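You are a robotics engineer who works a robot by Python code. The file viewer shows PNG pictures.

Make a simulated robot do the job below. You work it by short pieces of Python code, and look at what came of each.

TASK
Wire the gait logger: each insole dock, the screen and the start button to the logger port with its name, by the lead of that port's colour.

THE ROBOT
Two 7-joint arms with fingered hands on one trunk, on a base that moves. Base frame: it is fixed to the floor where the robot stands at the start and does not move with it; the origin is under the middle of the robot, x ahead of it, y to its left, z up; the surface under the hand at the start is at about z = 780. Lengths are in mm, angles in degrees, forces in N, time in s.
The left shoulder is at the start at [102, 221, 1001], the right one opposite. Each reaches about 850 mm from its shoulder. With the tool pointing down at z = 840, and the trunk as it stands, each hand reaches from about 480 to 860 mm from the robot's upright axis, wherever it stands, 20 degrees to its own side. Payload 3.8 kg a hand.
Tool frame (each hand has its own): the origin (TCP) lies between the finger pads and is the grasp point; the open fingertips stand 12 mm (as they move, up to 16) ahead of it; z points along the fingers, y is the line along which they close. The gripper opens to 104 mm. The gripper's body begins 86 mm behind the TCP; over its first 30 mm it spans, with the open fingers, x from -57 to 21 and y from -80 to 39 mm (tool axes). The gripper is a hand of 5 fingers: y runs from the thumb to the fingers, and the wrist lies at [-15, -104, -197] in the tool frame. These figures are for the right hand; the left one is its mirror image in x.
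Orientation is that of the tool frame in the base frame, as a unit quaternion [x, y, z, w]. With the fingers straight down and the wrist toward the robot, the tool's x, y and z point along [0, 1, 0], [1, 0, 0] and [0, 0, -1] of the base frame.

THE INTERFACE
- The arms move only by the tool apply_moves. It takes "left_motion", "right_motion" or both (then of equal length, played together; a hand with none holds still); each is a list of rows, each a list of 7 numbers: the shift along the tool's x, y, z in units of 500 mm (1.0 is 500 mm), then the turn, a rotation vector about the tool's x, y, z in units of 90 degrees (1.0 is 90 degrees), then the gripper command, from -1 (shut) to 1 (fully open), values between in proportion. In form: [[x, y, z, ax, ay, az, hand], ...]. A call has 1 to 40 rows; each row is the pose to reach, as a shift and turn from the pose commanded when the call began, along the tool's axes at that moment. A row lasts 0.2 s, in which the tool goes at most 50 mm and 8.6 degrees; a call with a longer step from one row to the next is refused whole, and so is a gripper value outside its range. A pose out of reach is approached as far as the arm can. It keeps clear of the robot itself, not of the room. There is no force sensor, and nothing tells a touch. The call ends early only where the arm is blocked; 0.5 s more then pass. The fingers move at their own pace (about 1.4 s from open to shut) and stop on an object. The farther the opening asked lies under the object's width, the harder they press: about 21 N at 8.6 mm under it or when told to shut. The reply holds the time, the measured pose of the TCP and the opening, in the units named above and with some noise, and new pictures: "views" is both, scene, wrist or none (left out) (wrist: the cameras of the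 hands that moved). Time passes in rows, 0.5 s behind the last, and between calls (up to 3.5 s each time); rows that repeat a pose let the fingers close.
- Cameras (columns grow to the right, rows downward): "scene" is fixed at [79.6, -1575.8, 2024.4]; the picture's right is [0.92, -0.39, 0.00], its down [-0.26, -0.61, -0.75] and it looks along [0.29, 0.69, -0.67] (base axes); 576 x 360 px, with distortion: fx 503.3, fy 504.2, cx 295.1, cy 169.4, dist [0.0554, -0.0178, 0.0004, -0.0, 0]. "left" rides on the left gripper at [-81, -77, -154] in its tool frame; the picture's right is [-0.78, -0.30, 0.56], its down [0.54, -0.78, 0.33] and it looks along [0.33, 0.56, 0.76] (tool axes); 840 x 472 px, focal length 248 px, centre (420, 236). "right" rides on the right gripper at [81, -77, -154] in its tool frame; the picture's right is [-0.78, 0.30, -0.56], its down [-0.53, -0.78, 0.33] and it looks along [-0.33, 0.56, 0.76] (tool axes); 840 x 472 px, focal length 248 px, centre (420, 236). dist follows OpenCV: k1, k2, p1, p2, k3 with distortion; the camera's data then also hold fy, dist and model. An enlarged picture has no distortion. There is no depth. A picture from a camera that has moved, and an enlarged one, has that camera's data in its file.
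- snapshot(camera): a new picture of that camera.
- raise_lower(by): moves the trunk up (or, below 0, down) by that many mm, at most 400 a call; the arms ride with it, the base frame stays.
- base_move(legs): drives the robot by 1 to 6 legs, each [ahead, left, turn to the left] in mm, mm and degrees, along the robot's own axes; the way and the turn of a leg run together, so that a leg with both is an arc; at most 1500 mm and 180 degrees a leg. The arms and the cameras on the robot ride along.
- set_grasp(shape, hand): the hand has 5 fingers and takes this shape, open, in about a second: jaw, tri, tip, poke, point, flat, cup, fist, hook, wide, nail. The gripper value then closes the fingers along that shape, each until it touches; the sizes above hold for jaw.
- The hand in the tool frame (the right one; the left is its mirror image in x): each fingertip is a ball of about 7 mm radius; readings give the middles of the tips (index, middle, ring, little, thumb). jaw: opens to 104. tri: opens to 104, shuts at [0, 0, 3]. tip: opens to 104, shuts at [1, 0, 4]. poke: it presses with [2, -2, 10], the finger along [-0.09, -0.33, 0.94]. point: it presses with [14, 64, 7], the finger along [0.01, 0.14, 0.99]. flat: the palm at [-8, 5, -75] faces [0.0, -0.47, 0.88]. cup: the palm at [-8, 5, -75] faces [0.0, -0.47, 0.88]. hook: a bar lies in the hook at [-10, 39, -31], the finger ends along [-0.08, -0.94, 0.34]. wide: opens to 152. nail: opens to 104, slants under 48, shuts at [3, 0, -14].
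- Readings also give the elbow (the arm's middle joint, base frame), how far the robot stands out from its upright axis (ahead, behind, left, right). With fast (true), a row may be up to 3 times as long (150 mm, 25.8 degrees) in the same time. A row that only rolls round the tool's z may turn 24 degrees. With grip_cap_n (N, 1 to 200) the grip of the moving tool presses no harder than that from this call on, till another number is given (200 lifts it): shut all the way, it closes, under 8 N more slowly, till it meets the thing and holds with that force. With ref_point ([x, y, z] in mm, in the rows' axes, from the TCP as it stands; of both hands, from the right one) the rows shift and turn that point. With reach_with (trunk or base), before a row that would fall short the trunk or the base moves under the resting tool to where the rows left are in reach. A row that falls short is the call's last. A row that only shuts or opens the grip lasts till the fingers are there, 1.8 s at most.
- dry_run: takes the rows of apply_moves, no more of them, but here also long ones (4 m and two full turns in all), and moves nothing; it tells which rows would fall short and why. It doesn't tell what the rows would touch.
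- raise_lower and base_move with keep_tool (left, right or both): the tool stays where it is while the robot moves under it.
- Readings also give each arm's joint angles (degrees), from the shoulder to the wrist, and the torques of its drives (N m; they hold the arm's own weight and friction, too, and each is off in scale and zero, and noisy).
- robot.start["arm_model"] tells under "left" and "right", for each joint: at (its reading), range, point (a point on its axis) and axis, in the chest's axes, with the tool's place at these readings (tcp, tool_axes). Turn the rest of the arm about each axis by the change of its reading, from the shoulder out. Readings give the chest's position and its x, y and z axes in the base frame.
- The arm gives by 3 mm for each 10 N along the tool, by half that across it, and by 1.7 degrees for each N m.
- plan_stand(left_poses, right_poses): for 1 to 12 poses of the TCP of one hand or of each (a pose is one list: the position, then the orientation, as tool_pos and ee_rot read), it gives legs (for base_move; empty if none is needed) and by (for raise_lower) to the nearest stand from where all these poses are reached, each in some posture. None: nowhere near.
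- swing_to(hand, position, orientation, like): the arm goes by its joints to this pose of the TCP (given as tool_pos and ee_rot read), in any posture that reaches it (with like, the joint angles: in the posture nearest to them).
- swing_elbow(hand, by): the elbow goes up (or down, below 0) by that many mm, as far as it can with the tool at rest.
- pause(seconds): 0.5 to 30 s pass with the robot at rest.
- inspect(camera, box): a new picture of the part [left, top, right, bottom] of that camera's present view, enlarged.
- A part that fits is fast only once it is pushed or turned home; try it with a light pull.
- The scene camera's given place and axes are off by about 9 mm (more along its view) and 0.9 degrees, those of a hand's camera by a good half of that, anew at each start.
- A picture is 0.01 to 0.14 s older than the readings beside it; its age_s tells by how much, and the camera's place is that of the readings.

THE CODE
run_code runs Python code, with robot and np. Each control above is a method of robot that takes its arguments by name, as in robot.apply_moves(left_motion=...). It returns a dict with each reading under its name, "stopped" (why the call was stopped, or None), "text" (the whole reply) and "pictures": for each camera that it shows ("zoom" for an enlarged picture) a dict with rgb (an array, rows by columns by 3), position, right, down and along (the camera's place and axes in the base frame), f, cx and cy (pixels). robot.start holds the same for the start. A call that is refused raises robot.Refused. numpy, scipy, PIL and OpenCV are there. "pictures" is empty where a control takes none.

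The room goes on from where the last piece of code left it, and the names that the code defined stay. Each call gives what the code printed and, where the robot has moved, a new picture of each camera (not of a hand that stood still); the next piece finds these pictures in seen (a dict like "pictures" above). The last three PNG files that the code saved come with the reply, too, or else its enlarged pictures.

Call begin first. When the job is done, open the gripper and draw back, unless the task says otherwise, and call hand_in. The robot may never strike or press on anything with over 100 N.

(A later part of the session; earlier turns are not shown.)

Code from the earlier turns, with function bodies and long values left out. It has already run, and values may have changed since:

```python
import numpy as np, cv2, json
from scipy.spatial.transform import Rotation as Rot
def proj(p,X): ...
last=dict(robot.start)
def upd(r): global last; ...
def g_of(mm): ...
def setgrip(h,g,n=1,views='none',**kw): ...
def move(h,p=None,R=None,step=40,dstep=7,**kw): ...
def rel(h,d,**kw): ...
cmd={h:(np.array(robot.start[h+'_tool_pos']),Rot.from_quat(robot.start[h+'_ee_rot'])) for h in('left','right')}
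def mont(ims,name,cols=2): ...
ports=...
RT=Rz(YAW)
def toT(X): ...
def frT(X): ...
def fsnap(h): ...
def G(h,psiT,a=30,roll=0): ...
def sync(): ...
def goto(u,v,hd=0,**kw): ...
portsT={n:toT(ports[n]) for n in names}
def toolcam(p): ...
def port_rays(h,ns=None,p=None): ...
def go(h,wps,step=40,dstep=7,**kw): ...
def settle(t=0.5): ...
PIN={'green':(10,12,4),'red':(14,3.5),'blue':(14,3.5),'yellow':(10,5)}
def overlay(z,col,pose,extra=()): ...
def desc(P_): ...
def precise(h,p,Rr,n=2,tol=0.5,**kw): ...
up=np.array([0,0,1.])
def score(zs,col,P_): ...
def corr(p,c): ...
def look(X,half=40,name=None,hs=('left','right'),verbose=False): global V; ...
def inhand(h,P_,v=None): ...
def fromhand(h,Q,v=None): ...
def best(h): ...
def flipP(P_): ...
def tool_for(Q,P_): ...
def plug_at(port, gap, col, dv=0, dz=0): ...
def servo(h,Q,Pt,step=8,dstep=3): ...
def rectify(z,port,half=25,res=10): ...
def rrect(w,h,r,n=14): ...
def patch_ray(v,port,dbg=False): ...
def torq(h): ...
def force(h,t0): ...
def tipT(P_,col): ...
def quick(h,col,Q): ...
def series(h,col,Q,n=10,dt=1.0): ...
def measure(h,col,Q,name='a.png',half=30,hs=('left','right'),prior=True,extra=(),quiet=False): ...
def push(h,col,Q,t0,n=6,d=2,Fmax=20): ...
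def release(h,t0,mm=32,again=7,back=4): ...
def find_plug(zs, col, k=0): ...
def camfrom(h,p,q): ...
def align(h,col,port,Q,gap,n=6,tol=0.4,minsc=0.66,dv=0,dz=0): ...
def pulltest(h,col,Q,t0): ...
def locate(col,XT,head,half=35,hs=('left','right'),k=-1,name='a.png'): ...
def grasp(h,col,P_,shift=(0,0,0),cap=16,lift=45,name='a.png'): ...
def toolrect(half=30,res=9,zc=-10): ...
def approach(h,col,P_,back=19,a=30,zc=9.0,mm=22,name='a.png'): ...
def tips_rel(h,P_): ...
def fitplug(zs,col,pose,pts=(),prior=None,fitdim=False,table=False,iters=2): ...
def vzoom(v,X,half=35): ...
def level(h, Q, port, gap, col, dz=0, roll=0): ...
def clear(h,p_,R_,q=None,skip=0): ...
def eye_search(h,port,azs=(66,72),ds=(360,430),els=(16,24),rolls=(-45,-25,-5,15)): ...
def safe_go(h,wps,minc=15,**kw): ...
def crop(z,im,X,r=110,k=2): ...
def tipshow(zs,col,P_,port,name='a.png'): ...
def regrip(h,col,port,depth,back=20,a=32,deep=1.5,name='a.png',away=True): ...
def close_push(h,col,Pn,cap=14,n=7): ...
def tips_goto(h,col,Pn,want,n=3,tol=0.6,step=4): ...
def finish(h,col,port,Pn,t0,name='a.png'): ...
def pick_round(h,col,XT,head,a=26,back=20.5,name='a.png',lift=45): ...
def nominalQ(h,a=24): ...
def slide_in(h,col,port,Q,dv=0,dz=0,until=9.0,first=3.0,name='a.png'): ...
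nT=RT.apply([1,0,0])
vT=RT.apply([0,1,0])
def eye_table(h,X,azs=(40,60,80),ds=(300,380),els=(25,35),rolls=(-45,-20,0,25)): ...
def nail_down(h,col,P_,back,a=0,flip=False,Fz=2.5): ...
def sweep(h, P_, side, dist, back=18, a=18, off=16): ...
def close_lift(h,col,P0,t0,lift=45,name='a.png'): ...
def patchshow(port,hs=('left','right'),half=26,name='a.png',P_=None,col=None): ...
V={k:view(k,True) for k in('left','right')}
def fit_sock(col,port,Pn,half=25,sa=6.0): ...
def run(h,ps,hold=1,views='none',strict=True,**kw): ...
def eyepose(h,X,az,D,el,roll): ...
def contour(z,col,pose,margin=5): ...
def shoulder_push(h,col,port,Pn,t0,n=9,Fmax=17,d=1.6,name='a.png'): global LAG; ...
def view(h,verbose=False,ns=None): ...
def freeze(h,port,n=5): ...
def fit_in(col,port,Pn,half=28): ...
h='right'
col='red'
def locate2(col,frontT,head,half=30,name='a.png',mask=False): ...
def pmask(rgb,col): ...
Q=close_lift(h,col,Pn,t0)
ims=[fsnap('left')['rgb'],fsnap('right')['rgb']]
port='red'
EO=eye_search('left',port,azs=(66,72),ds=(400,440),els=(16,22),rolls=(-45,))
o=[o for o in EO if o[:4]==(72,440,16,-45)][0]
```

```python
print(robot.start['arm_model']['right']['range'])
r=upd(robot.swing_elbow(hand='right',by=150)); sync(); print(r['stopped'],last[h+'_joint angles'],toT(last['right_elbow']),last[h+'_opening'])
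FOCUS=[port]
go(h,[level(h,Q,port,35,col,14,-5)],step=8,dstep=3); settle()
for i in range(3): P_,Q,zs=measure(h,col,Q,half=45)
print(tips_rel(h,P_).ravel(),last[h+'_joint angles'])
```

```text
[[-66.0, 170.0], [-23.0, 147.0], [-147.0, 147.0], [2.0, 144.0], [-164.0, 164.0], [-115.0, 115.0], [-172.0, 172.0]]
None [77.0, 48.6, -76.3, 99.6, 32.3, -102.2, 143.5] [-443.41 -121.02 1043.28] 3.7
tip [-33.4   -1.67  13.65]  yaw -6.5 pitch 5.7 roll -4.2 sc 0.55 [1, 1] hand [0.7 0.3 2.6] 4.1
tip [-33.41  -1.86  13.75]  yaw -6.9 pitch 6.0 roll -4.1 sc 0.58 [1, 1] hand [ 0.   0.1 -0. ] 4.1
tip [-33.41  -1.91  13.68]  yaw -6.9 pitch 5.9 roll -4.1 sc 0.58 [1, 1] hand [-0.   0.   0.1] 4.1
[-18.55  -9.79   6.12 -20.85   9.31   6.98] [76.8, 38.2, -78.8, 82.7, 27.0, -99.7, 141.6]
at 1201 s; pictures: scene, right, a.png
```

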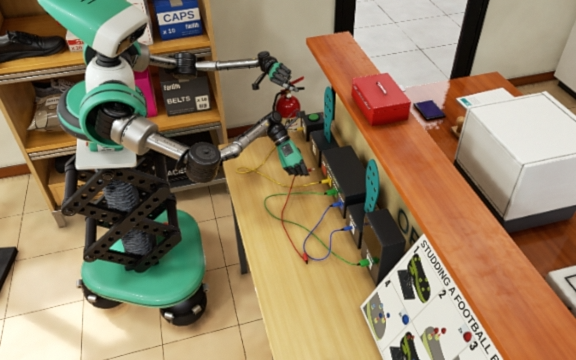

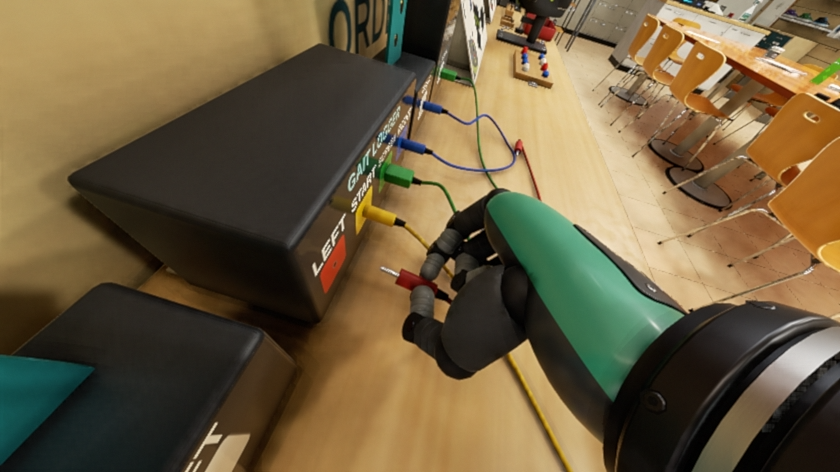

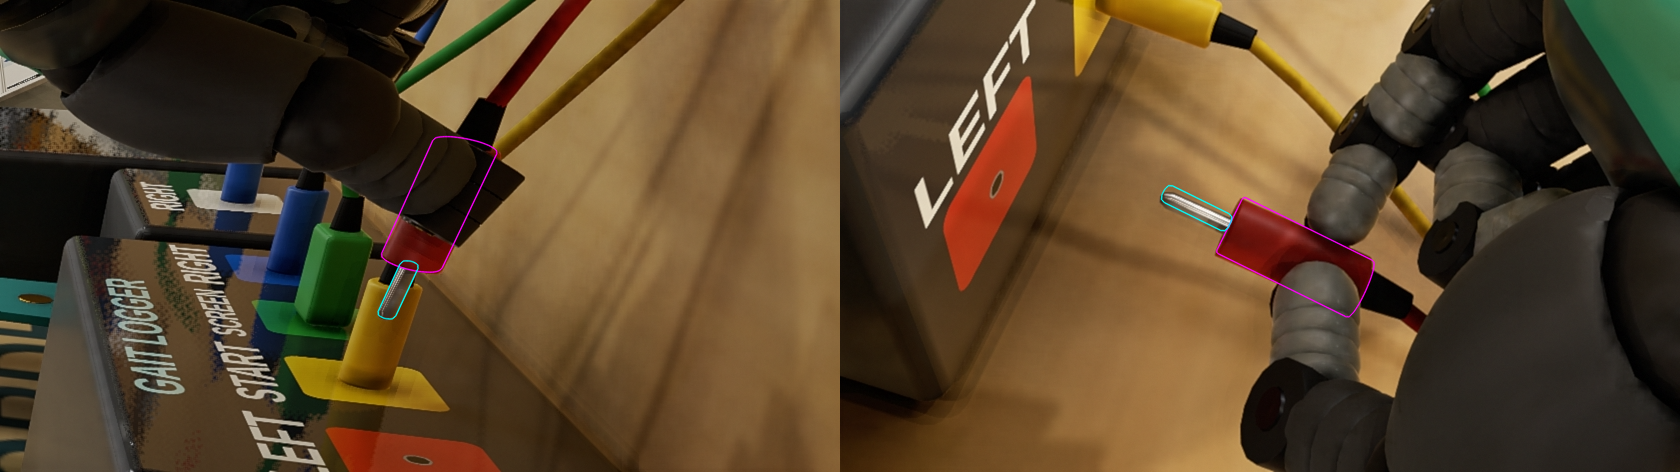

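```python
cmd[h]=toolcam(V[h]); t1=torq(h); go(h,[level(h,Q,port,14,col,5,-5),level(h,Q,port,12,col,0,-5)],step=6,dstep=3); settle(); print(force(h,t1))
ok,P_,Q,zs=align(h,col,port,Q,6,n=2,tol=0.8,minsc=0.5)
ok,P_,Q,zs=align(h,col,port,Q,2.5,n=5,tol=0.4,minsc=0.5)
mont([overlay(z,col,P_) for z in zs],'b.png')
tipshow(zs,col,P_,port)
```

```text
[ 0.2  0.  -0. ]
tip [-20.78   0.17  -1.56]  yaw 3.2 pitch -1.9 roll -4.9 sc 0.52 [1, 2] hand [-0.7 -0.9  0.7] 4.1
!! right None [9.29 1.53 0.44] [-0.16 -0.21 -0.4 ]
clock: 1204.7
left_tool_pos: [690.2, -115.4, 1009.8]
left_ee_rot: [0.783, -0.149, 0.402, 0.45]
left_opening: 25.2
left_shape: tip
left_fingertips: [[0.0, 19.2, 3.6], [9.9, -3.4, -48.3], [25.0, -7.2, -55.2], [36.9, -8.8, -60.5], [0.1, -19.1, 2.8]]
left_joint angles: [64.7, 19.2, -42.5, 63.2, -43.1, 54.0, 46.7]
left_joint torques: [17.11, -1.18, 8.07, 5.37, 1.11, -0.03, -0.14]
left_elbow: [379.7, 267.9, 976.0]
right_tool_pos: [666.8, -370.5, 816.4]
right_ee_rot: [0.981, -0.043, 0.181, 0.056]
right_opening: 3.8
right_shape: nail
right_fingertips: [[4.7, 7.5, -13.4], [-8.1, -1.9, -58.7], [-25.3, -4.3, -65.1], [-37.1, -4.7, -70.2], [1.2, -13.2, -15.1]]
right_joint angles: [79.6, 32.0, -80.5, 69.5, 28.9, -93.7, 133.3]
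right_joint torques: [15.6, 1.48, 8.96, 2.08, -0.97, 0.27, 0.13]
right_elbow: [297.9, -378.0, 1036.0]
right joints allow a turn about the tool's z of: [50.0, -120.0]
trunk travel left (down, up): [-201.0, 255.0]
robot x, y, heading: [43.3, 13.7, -8.0]
stands out: [687.0, 339.0, 376.0, 423.0]
chest position: [58.1, 10.6, 1126.7]
chest axes: [[0.9764, -0.132, -0.1707], [0.1339, 0.991, 0.0001], [0.1691, -0.023, 0.9853]]
Traceback (most recent call last):
  File "code59", line 18, in align
    servo(h,Q,Pt,step=4,dstep=1.5)
    ~~~~~^^^^^^^^^^^^^^^^^^^^^^^^^
  File "code40", line 7, in servo
    cmd[h]=toolcam(V[h]); p_,R_=tool_for(Q,Pt); go(h,[(p_,R_)],step=step,dstep=dstep); settle()
                                                ~~^^^^^^^^^^^^^^^^^^^^^^^^^^^^^^^^^^^
  File "code19", line 6, in go
    return run(h,path(h,wps,step,dstep),**kw)
  File "code133", line 12, in run
    if strict: raise Stop()
               ^^^^^^^^^^^^
Stop
at 1205 s; pictures: scene, right, 8488_zoom.png, 8489_zoom.png, 8490_zoom.png
```

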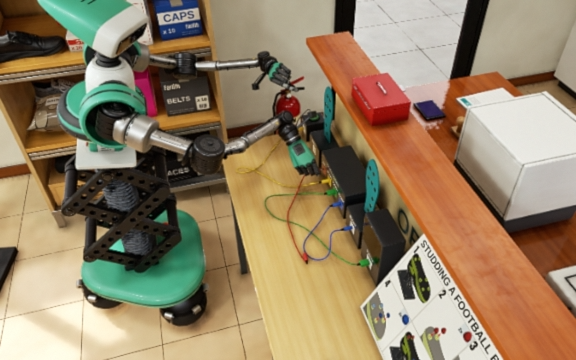

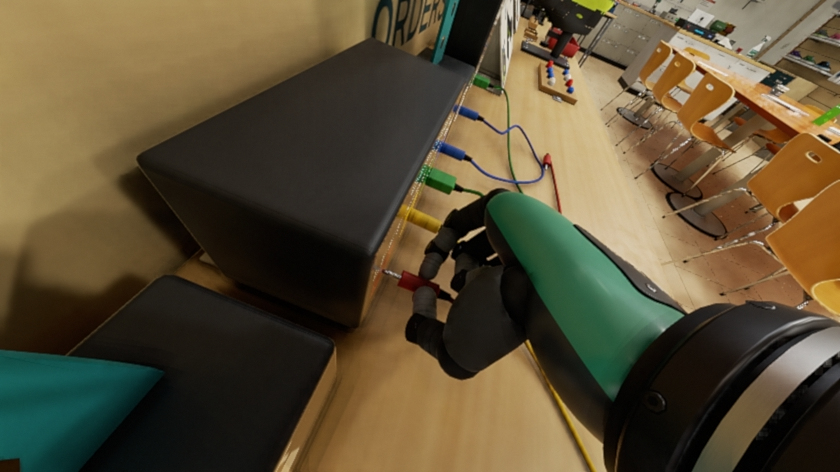

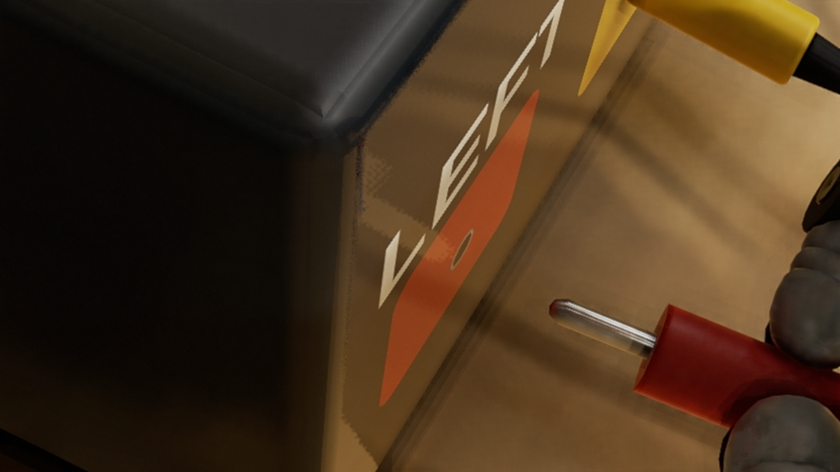

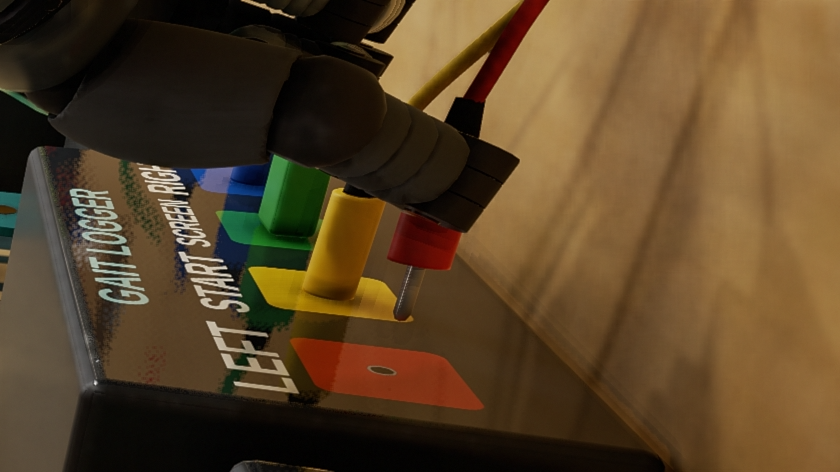

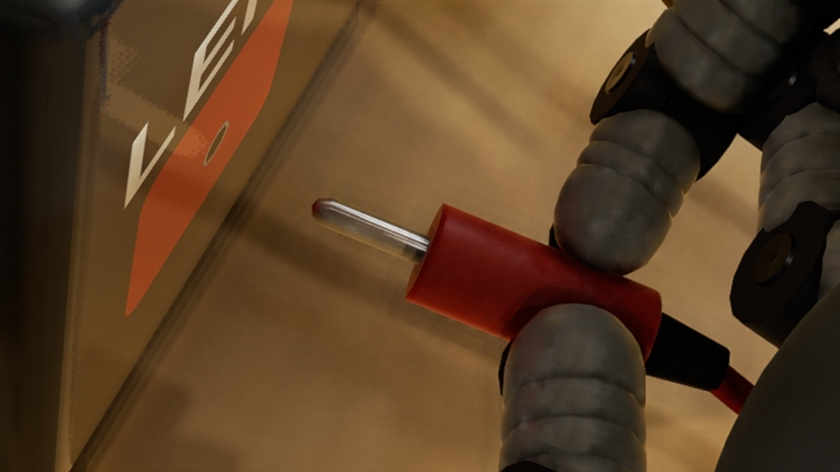

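```python
print(force(h,t1))
V={k:view(k,True) for k in('left','right')}
zs=[vzoom(V[k],ports[port]-nT*12,28) for k in V]
mont(zs,'a.png')
```

```text
[2.7 0.4 0.6]
red [-2.48 -0.24] 0.9821428571428571
left ['red'] [-0.06  0.16 -0.65  0.16  0.03 -0.01] [0.]
red [-0.19  1.02] 0.9642857142857143
right ['red'] [ 0.09 -0.71  0.37 -0.07 -0.01  0.  ] [0.]
at 1205 s; pictures: a.png
```

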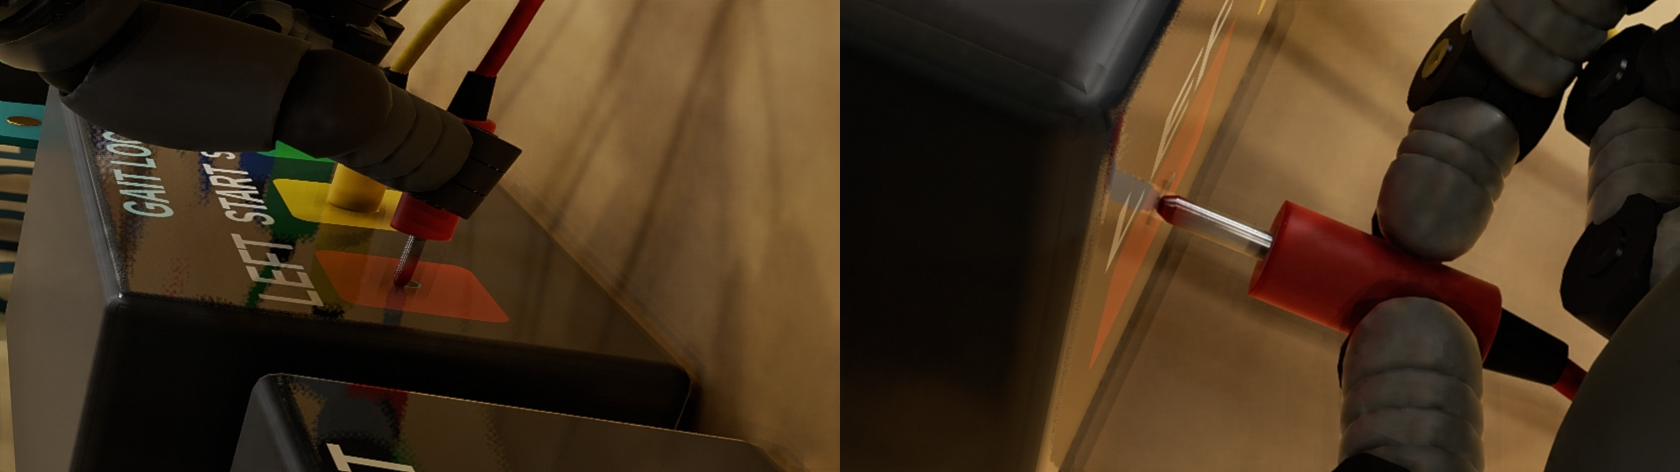

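```python
_pr0=port_rays; FREE=['red','ldock']
def port_rays(h,ns=None,p=None):
    ns=[n for n in (ns or FREE) if n not in FOCUS]
    return _pr0(h,ns,p) if ns else []
rel(h,-nT*6,step=2); settle(); print(force(h,t1))
for i in range(2): P_,Q,zs=measure(h,col,Q,half=25,name=None)
ok,P_,Q,zs=align(h,col,port,Q,2.5,n=5,tol=0.4,minsc=0.45)
mont([overlay(z,col,P_) for z in zs],'b.png')
tipshow(zs,col,P_,port)
```

```text
[0.  0.3 0.3]
tip [-3.53 -0.44 -1.39]  yaw -1.3 pitch 2.1 roll -5.1 sc 0.79 [1, 1] hand [-1.4 -0.1  3. ] 3.4
tip [-3.53 -0.49 -1.4 ]  yaw -1.2 pitch 2.3 roll -5.1 sc 0.79 [1, 1] hand [-0.   0.1  0.1] 3.4
tip [-3.55 -0.33 -1.45]  yaw -1.2 pitch 2.2 roll -5.1 sc 0.78 [1, 1] hand [-0. -0. -0.] 3.4
tip [-3.5   0.23 -0.18]  yaw 0.8 pitch -0.8 roll -5.0 sc 0.76 [1, 1] hand [ 0.1 -0.2 -0.2] 3.4
aligned True
at 1208 s; pictures: scene, right, b.png, a.png
```

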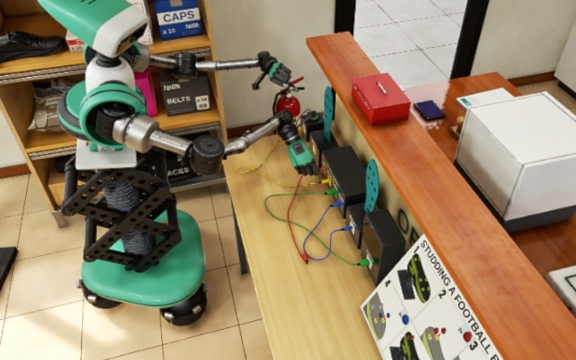

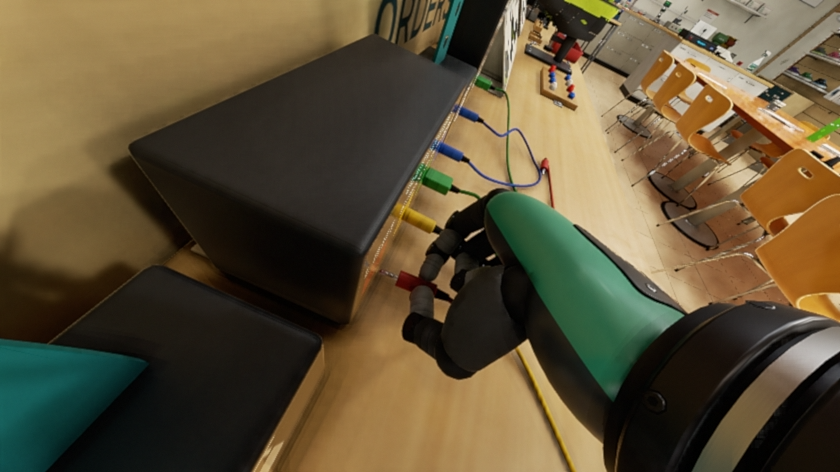

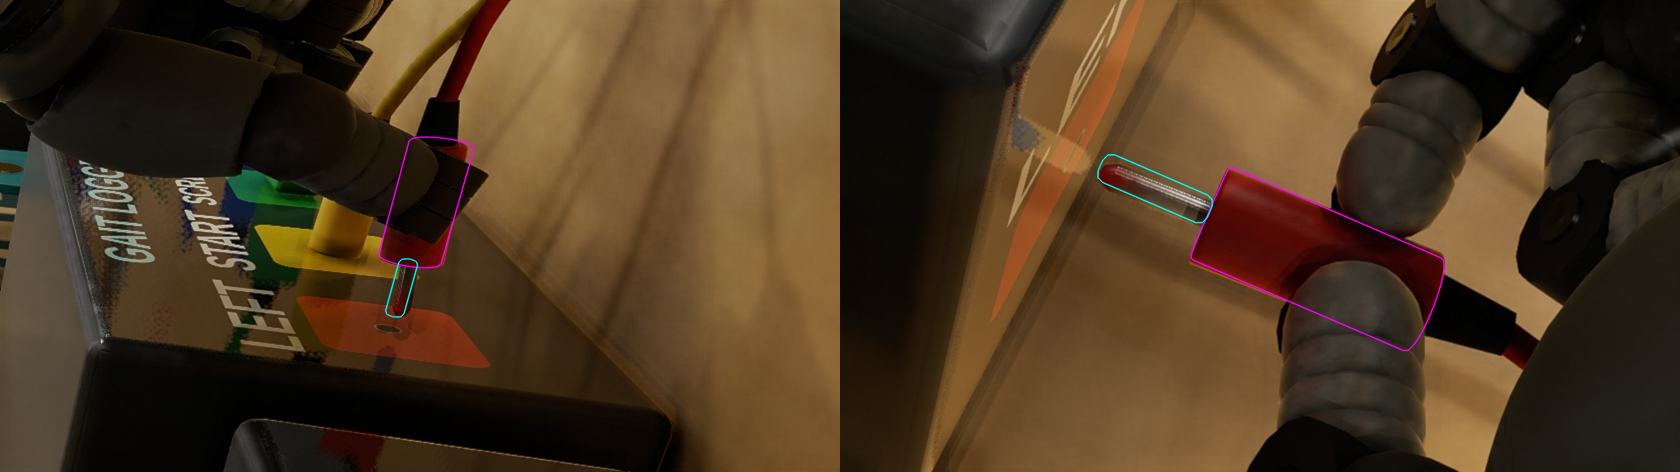

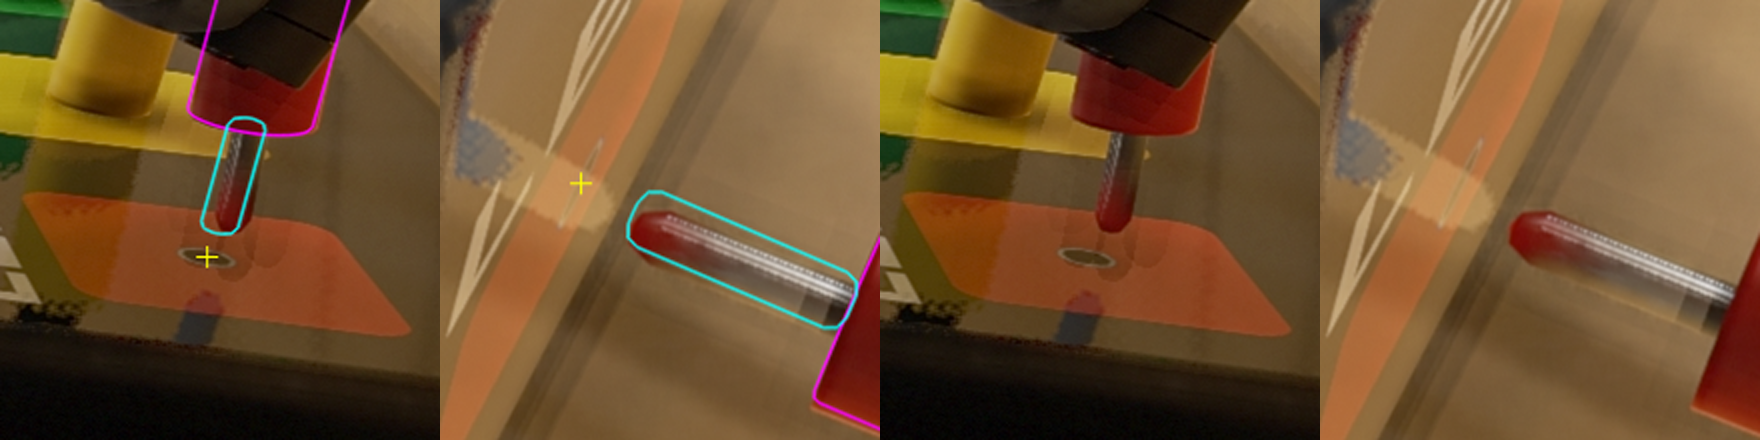

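```python
def fit_pin(zs,P_,col,port,ce,ch,xe,xh):
    pts=[]
    for z,c,x in zip(zs,(ce,ch),(xe,xh)):
        pts.append((z,proj(z,ports[port])+(np.array(c,float)-x)/2,np.array([PIN[col][0]-PIN[col][1]/2,0,0])))
    pts=pts*3
    Pn=fitplug(zs,col,P_,pts=pts); print(tipT(Pn,col)-portsT[port],desc(Pn),score(zs,col,Pn)); return Pn
Pf=fit_pin(zs,P_,col,port,(235,216),(657,239),(207,257),(581,183))
tipshow(zs,col,Pf,port,name='b.png')
Qf=inhand(h,Pf); print(Qf[0]-Q[0])
```

```text
[-3.77  0.49 -1.5 ] front [-17.73   0.42 824.22] yaw 0.3 pitch -4.6 roll -5.1 0.707995448992246
[-0.32 -0.43  0.28]
at 1208 s; pictures: b.png
```

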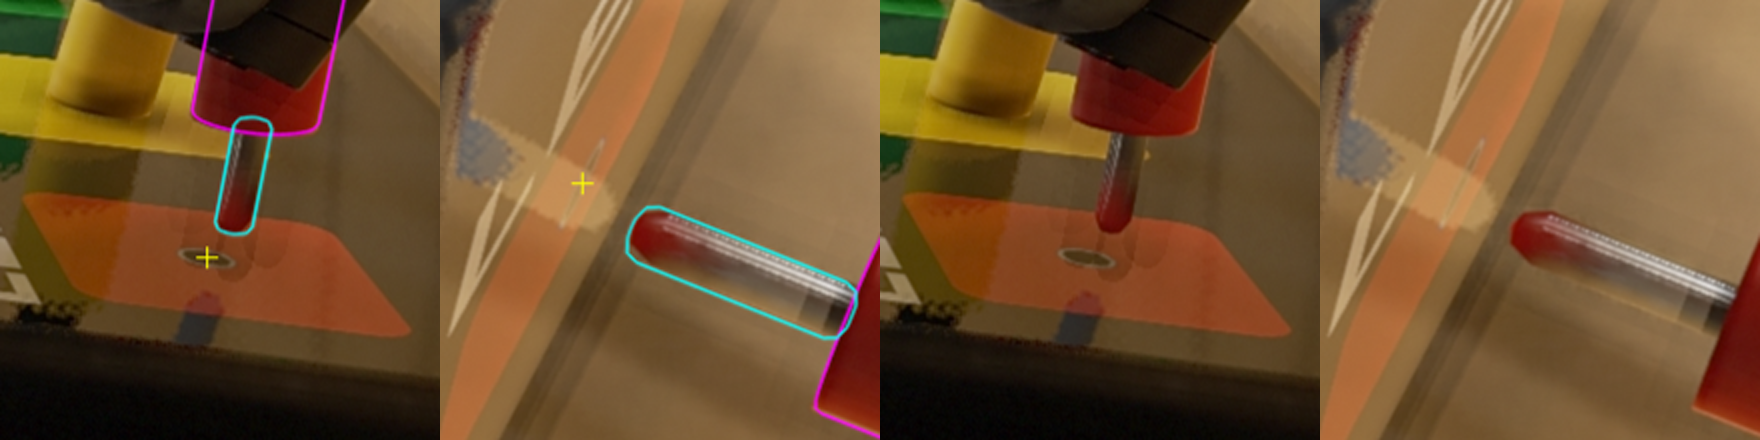

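```python
Q=Qf
def straight(P_,port,gap,col,dv=0,dz=0):
    Pt=plug_at(port,gap,col,dv,dz); a=P_[1].apply([1,0,0]); Rr,_=Rot.align_vectors([RT.apply([1,0,0])],[a]); return (Pt[0],Rr*P_[1])
def peek(h,col,port,Q,name='a.png'):
    P_=fromhand(h,Q); zs=look(P_[0]+P_[1].apply([-6,0,0]),25); P_=fromhand(h,Q,V[h]); print('dead-reckoned',tipT(P_,col)-portsT[port],desc(P_),last[h+'_opening'])
    tipshow(zs,col,P_,port,name=name); return P_,zs
servo(h,Q,straight(Pf,port,2.5,col),step=3,dstep=1.5)
P_,zs=peek(h,col,port,Q)
```

```text
dead-reckoned [-1.4  -0.24  0.23] front [-15.4   -0.26 824.92] yaw 0.1 pitch -0.3 roll -5.1 3.3
at 1210 s; pictures: scene, right, a.png
```

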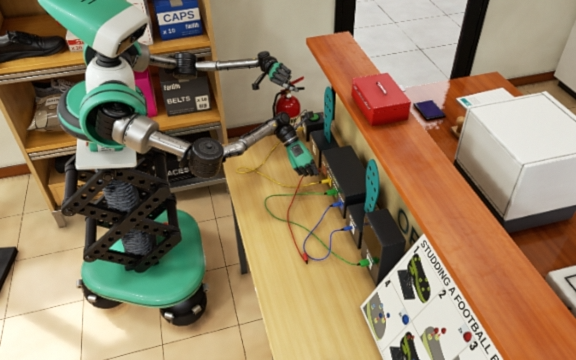

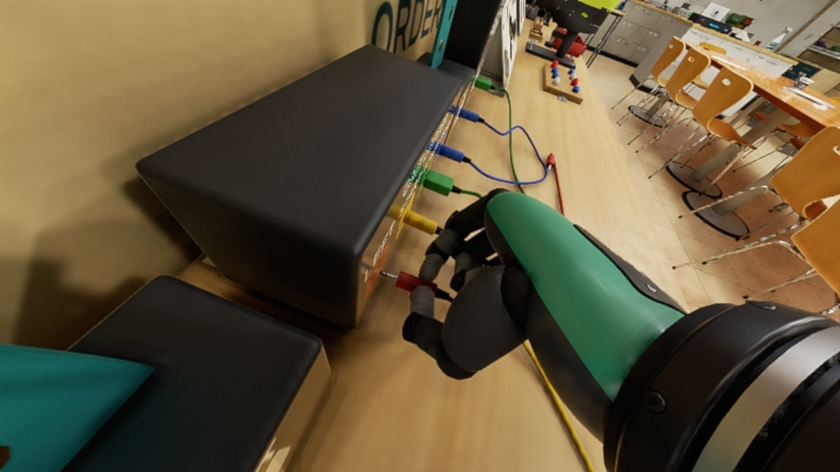

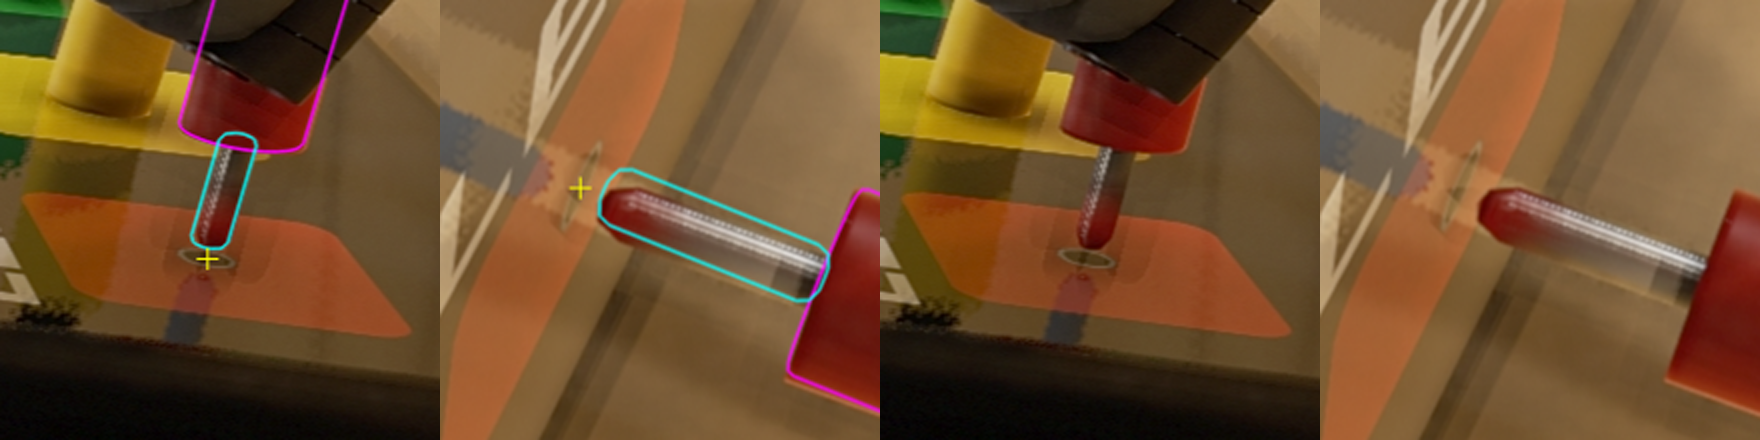

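```python
t0=torq(h); rel(h,RT.apply([1.0,-0.45,0.1]),step=1.5); x0=None
for i in range(8):
    rel(h,nT*2,step=1.0); settle()
    P_,Q,zs=measure(h,col,Q,name=None,half=25); F=force(h,t0); dep=tipT(P_,col)[0]-portsT[port][0]; tr=tips_rel(h,P_).mean(0); print('   F',F,'tips',tr)
    x0=tr[0] if x0 is None else x0
    a=RT.inv().apply(P_[1].apply([1,0,0]))
    if dep>8.8 or F[0]>(2.5 if dep<5 else 4.5) or tr[0]-x0>3 or np.hypot(a[1],a[2])>0.14: break
mont([overlay(z,col,P_) for z in zs],'b.png'); tipshow(zs,col,P_,port)
```

```text
tip [ 1.46 -1.61 -0.22]  yaw 1.5 pitch 0.0 roll -5.1 sc 0.7 [1, 1] hand [-0.4  0.1  1. ] 3.3
   F [ 0.1 -0.3 -0.2] tips [-19.82   0.56  10.25]
tip [ 3.13 -0.95  0.08]  yaw 2.7 pitch 0.5 roll -5.1 sc 0.7 [1, 1] hand [ 0.3 -0.6 -0.9] 3.3
   F [ 1.1 -0.1 -0.2] tips [-19.62   0.29   9.49]
tip [3.85 0.09 0.  ]  yaw 2.6 pitch 0.6 roll -5.0 sc 0.8 [1, 1] hand [-1.8 -0.2  0.1] 2.8
   F [ 0.7 -0.2 -0.4] tips [-18.42   0.29  10.46]
tip [4.65 0.47 0.4 ]  yaw 11.0 pitch 7.4 roll -5.7 sc 0.62 [1, 1] hand [-0.5  1.4  0.7] 0.6
   F [ 0.  -0.6 -0.5] tips [-15.96   5.32  14.98]
at 1216 s; pictures: scene, right, b.png, a.png
```

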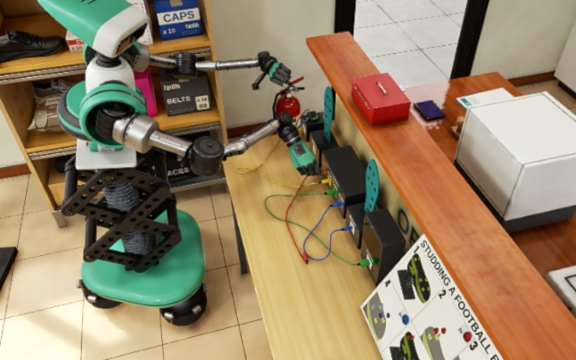

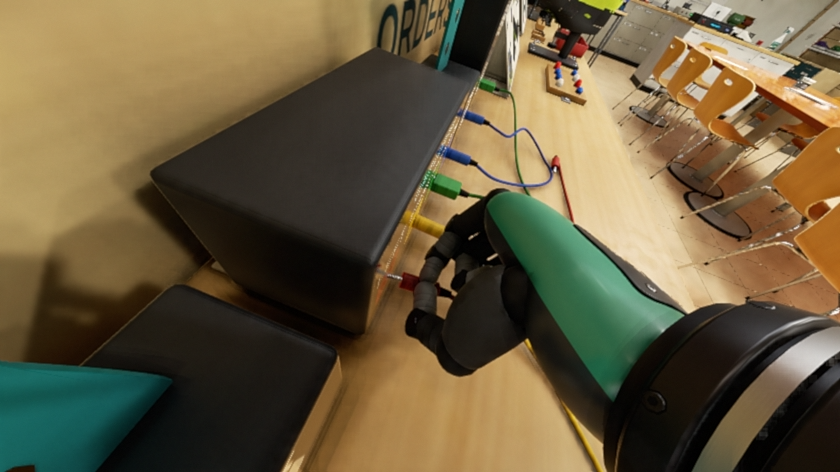

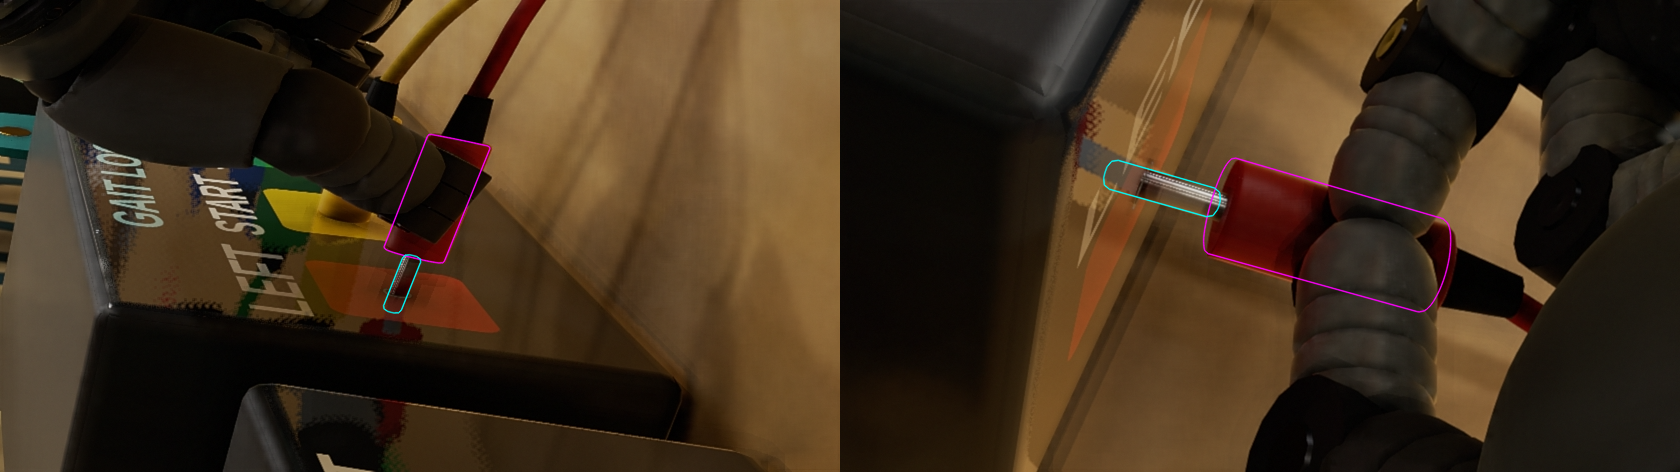

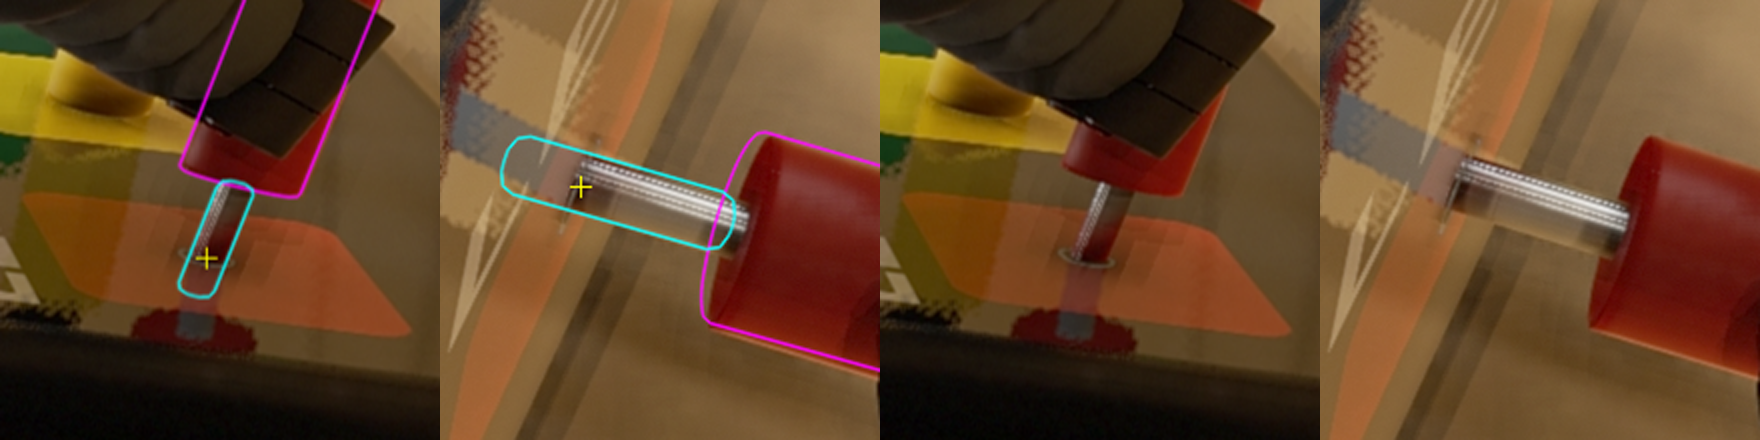

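```python
go(h,[(cmd[h][0]+up*20-nT*4,None),(cmd[h][0]+up*45-nT*25,None)],step=10)
setgrip(h,g_of(15),n=1)
upd(robot.set_grasp(shape='tip',hand=h)); setgrip(h,g_of(22),n=2)
Rg=G(h,6,32); c=ports[port]+nT*(4-14-20)-vT*4-up*3.0; tgt=c-Rg.apply([0,-0.7,4.3])
precise(h,tgt+up*27-nT*4,Rg,n=1,step=15,dstep=4)
Pn=P_
for i in range(2):
    Pn,zs,d_=fit_sock(col,port,Pn,sa=15); print('dep %.1f'%d_,desc(Pn),score(zs,col,Pn),tips_rel(h,Pn).ravel())
mont([overlay(z,col,Pn) for z in zs],'a.png')
```

```text
precise right 1 [-0.55  0.05  0.04] [-0.11  0.3  -0.06]
dep 3.7 front [-10.21  -1.38 823.93] yaw 6.4 pitch 4.5 roll -5.2 0.6298632580579827 [-22.98 -17.74  26.72 -23.37  18.56  27.91]
dep 3.7 front [-10.21  -1.35 823.93] yaw 6.5 pitch 4.5 roll -5.2 0.6793546683210862 [-23.01 -17.73  26.71 -23.35  18.57  27.89]
at 1225 s; pictures: scene, right, a.png
```

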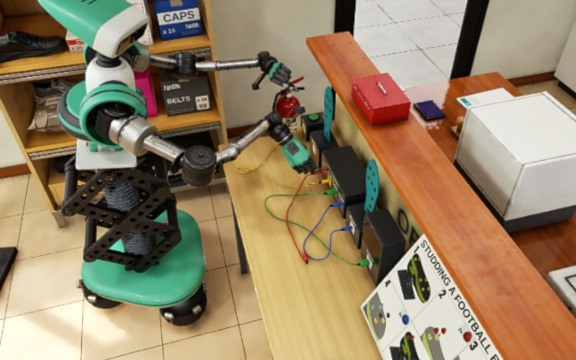

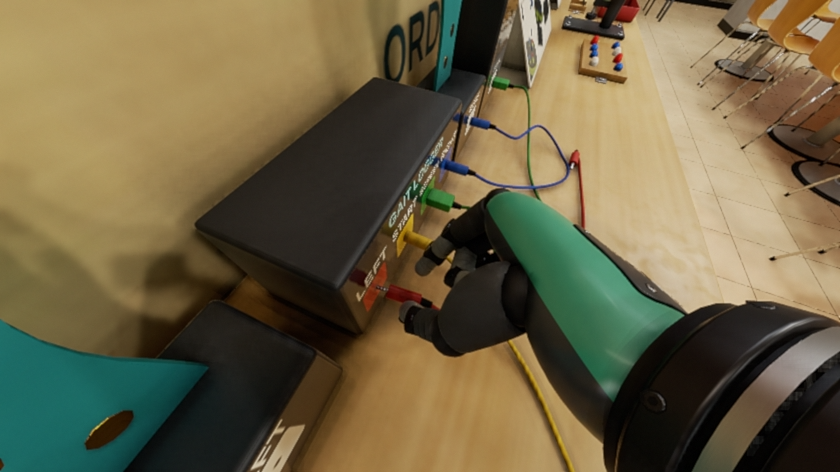

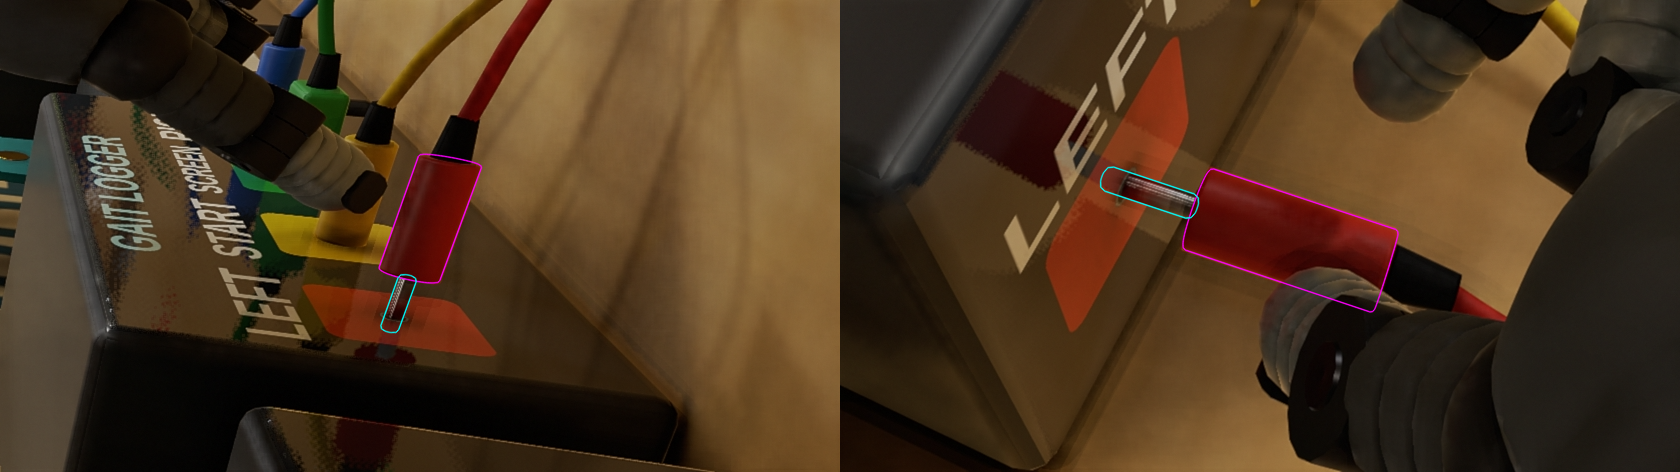

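```python
freeze('left',port,n=3)
Pn,zs,d_=fit_sock(col,port,Pn,sa=15)
tips_goto(h,col,Pn,[-21,0.0,12],tol=1.0,n=1,step=6)
tips_goto(h,col,Pn,[-21,0.3,0.3],tol=0.6,n=3,step=4)
Pn,zs,d_=fit_sock(col,port,Pn,sa=15); tr=tips_rel(h,Pn); print('dep %.1f'%d_,desc(Pn),tr.ravel(),round(score(zs,col,Pn),2))
ims=[overlay(z,col,Pn) for z in zs]
if abs(tr[:,2].mean()-0.3)<1.6 and abs(tr[:,1].mean())<1.8:
    t0=torq(h); setgrip(h,g_of(13),n=2,grip_cap_n=8); setgrip(h,-1,n=3); settle()
    Pn,zs,d_=fit_sock(col,port,Pn,sa=15); print('dep %.1f'%d_,desc(Pn),tips_rel(h,Pn).ravel(),last[h+'_opening'],force(h,t0))
    ims+=[overlay(z,col,Pn) for z in zs]
mont(ims,'a.png')
```

```text
[[339.01, 9.06], [338.9, 9.06], [338.92, 9.06]] [1, 1, 1]
tips [-21.63 -19.38  11.73 -22.03  16.92  12.85]
tips [-20.13 -17.67   0.58 -20.53  18.64   1.73]
dep 3.7 front [-10.07  -1.57 823.73] yaw 7.8 pitch 5.6 roll -5.4 [-20.64 -16.9    1.2  -20.16  19.4    2.27] 0.61
dep 3.4 front [-10.42  -1.79 823.99] yaw 9.1 pitch 3.8 roll -5.5 [-19.53 -10.71   1.35 -19.62  10.63   0.8 ] 9.3 [0.1 0.4 0.4]
at 1235 s; pictures: scene, right, a.png
```

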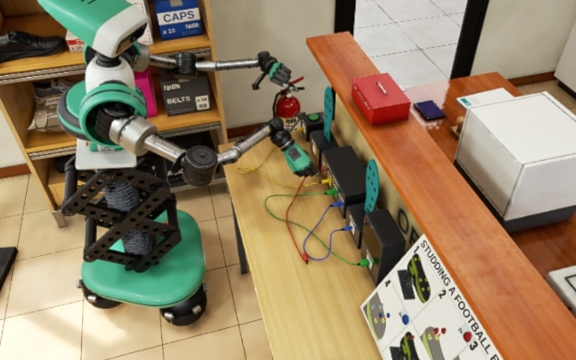

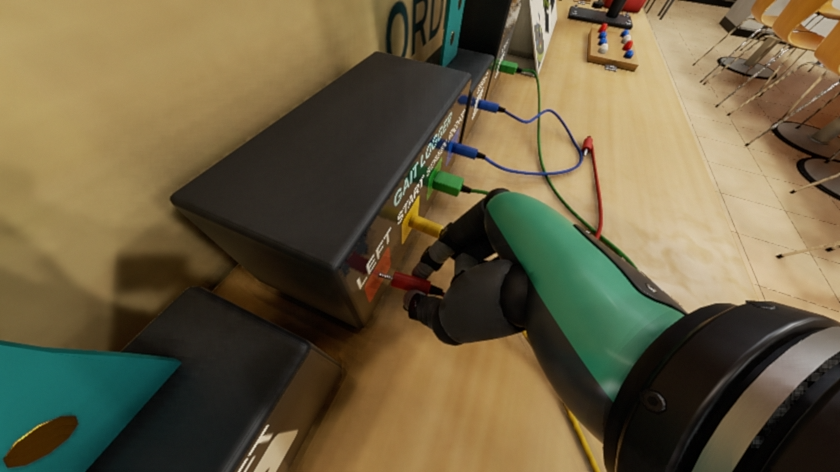

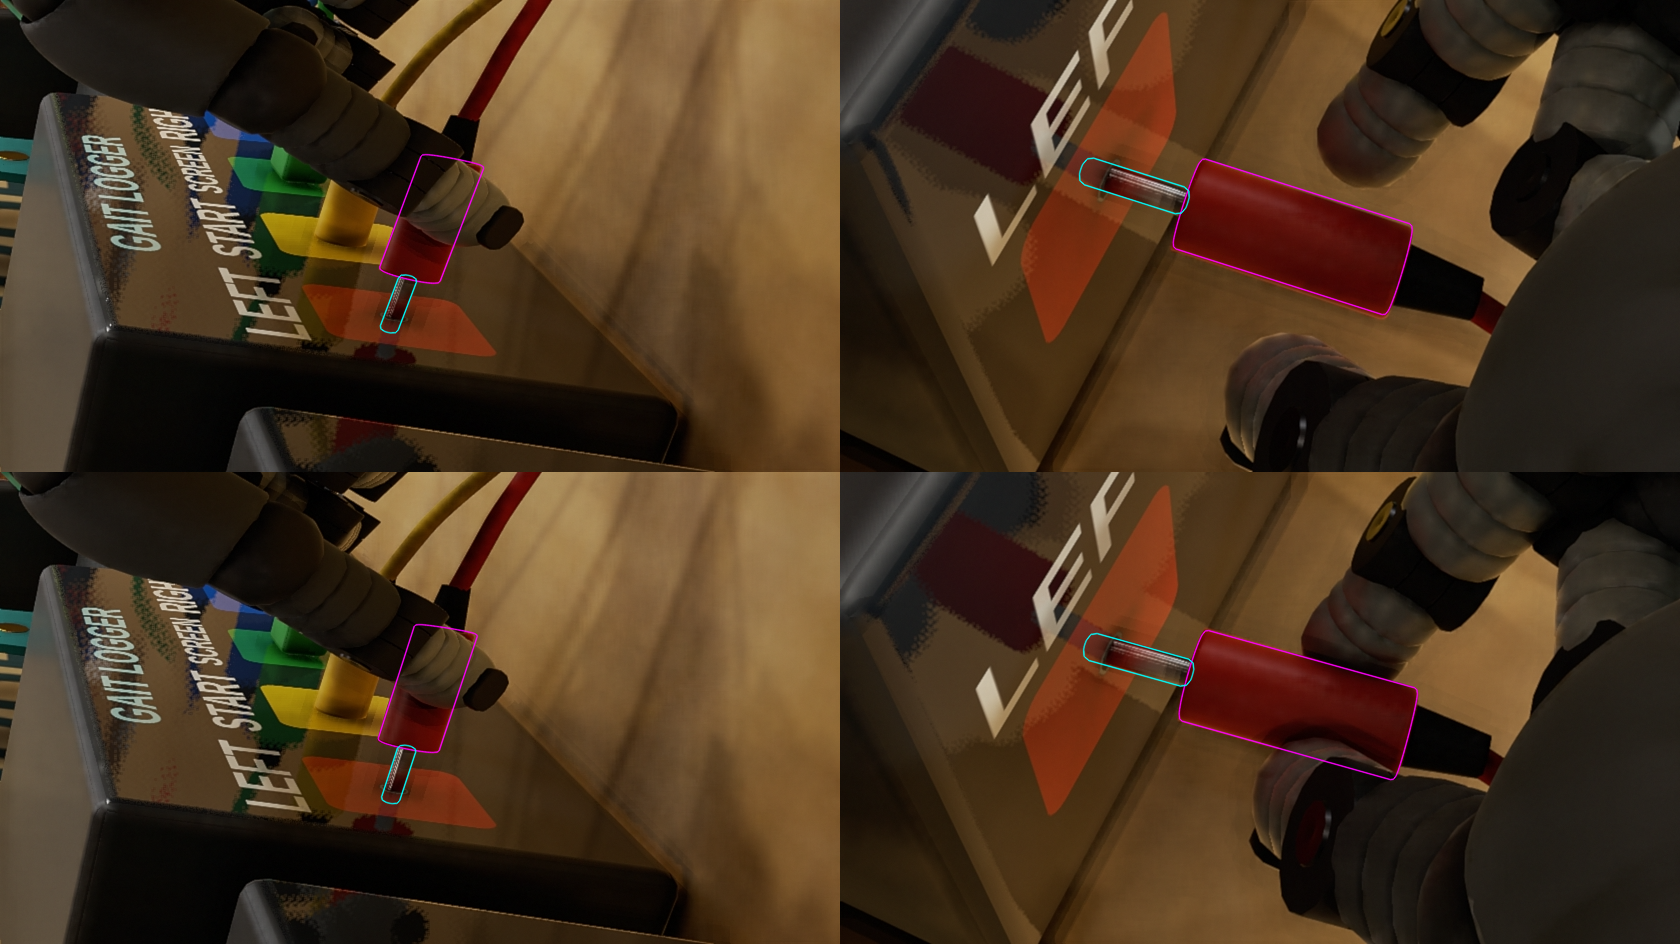

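```python
def swing_straight(h,Pn,port,k=0.9,push=0.5):
    a=Pn[1].apply([1,0,0]); Rr,_=Rot.align_vectors([nT],[a]); Rr=Rot.from_rotvec(Rr.as_rotvec()*k); c=ports[port]+nT*1.0
    cmd[h]=toolcam(V[h]); p_,R_=cmd[h]; move(h,c+Rr.apply(p_-c)+nT*push,Rr*R_,step=1.5,dstep=1.5); settle()
swing_straight(h,Pn,port)
Pn,zs,d_=fit_sock(col,port,Pn,sa=15); print('dep %.1f'%d_,desc(Pn),tips_rel(h,Pn).mean(0),last[h+'_opening'],force(h,t0))
corr_=np.zeros(3)
for i in range(7):
    a=RT.inv().apply(Pn[1].apply([1,0,0])); corr_=RT.apply(np.r_[0,np.clip(a[1:]*28*0.5,-0.8,0.8)])
    rel(h,nT*1.8+corr_,step=1.2); settle()
    Pn,zs,d_=fit_sock(col,port,Pn,sa=8); F=force(h,t0); tr=tips_rel(h,Pn).mean(0); print('dep %.1f'%d_,desc(Pn),tr,last[h+'_opening'],F)
    if d_>9.3 or F[0]>5 or tr[0]>-16 or abs(tr[2]-1)>3.2: break
mont([overlay(z,col,Pn) for z in zs],'a.png')
```

```text
dep 3.4 front [-10.63  -0.05 824.92] yaw 0.9 pitch -1.3 roll -5.3 [-19.44  -0.18   0.43] 9.2 [0.2 0.7 0.6]
dep 4.3 front [ -9.65  -0.1  824.97] yaw 0.2 pitch -1.0 roll -5.3 [-19.39   0.65   1.18] 9.4 [1.6 0.8 1.1]
dep 6.5 front [ -7.53  -0.02 824.75] yaw -0.2 pitch -0.1 roll -5.3 [-19.33   2.2    2.12] 9.4 [1.4 1.  1.2]
dep 8.1 front [ -5.88  -0.12 824.62] yaw -0.7 pitch 1.0 roll -5.3 [-19.13   0.94   1.2 ] 9.4 [2.6 1.  1.4]
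dep 8.4 front [ -5.56  -0.11 824.38] yaw -0.8 pitch 2.3 roll -5.3 [-18.94   1.34   1.95] 9.4 [3.3 1.3 1.4]
dep 8.8 front [ -5.15  -0.28 824.51] yaw 0.8 pitch 1.5 roll -5.4 [-19.25   0.95   1.74] 9.4 [4.1 1.1 1.5]
dep 9.0 front [ -4.96  -0.32 824.74] yaw 2.4 pitch -1.9 roll -5.4 [-17.33   1.29   1.26] 9.4 [4.4 1.2 2.1]
dep 9.0 front [ -4.96  -0.25 824.95] yaw -0.7 pitch -2.1 roll -5.5 [-15.34   0.53   0.29] 9.4 [4.3 1.6 2.5]
at 1246 s; pictures: scene, right, a.png
```

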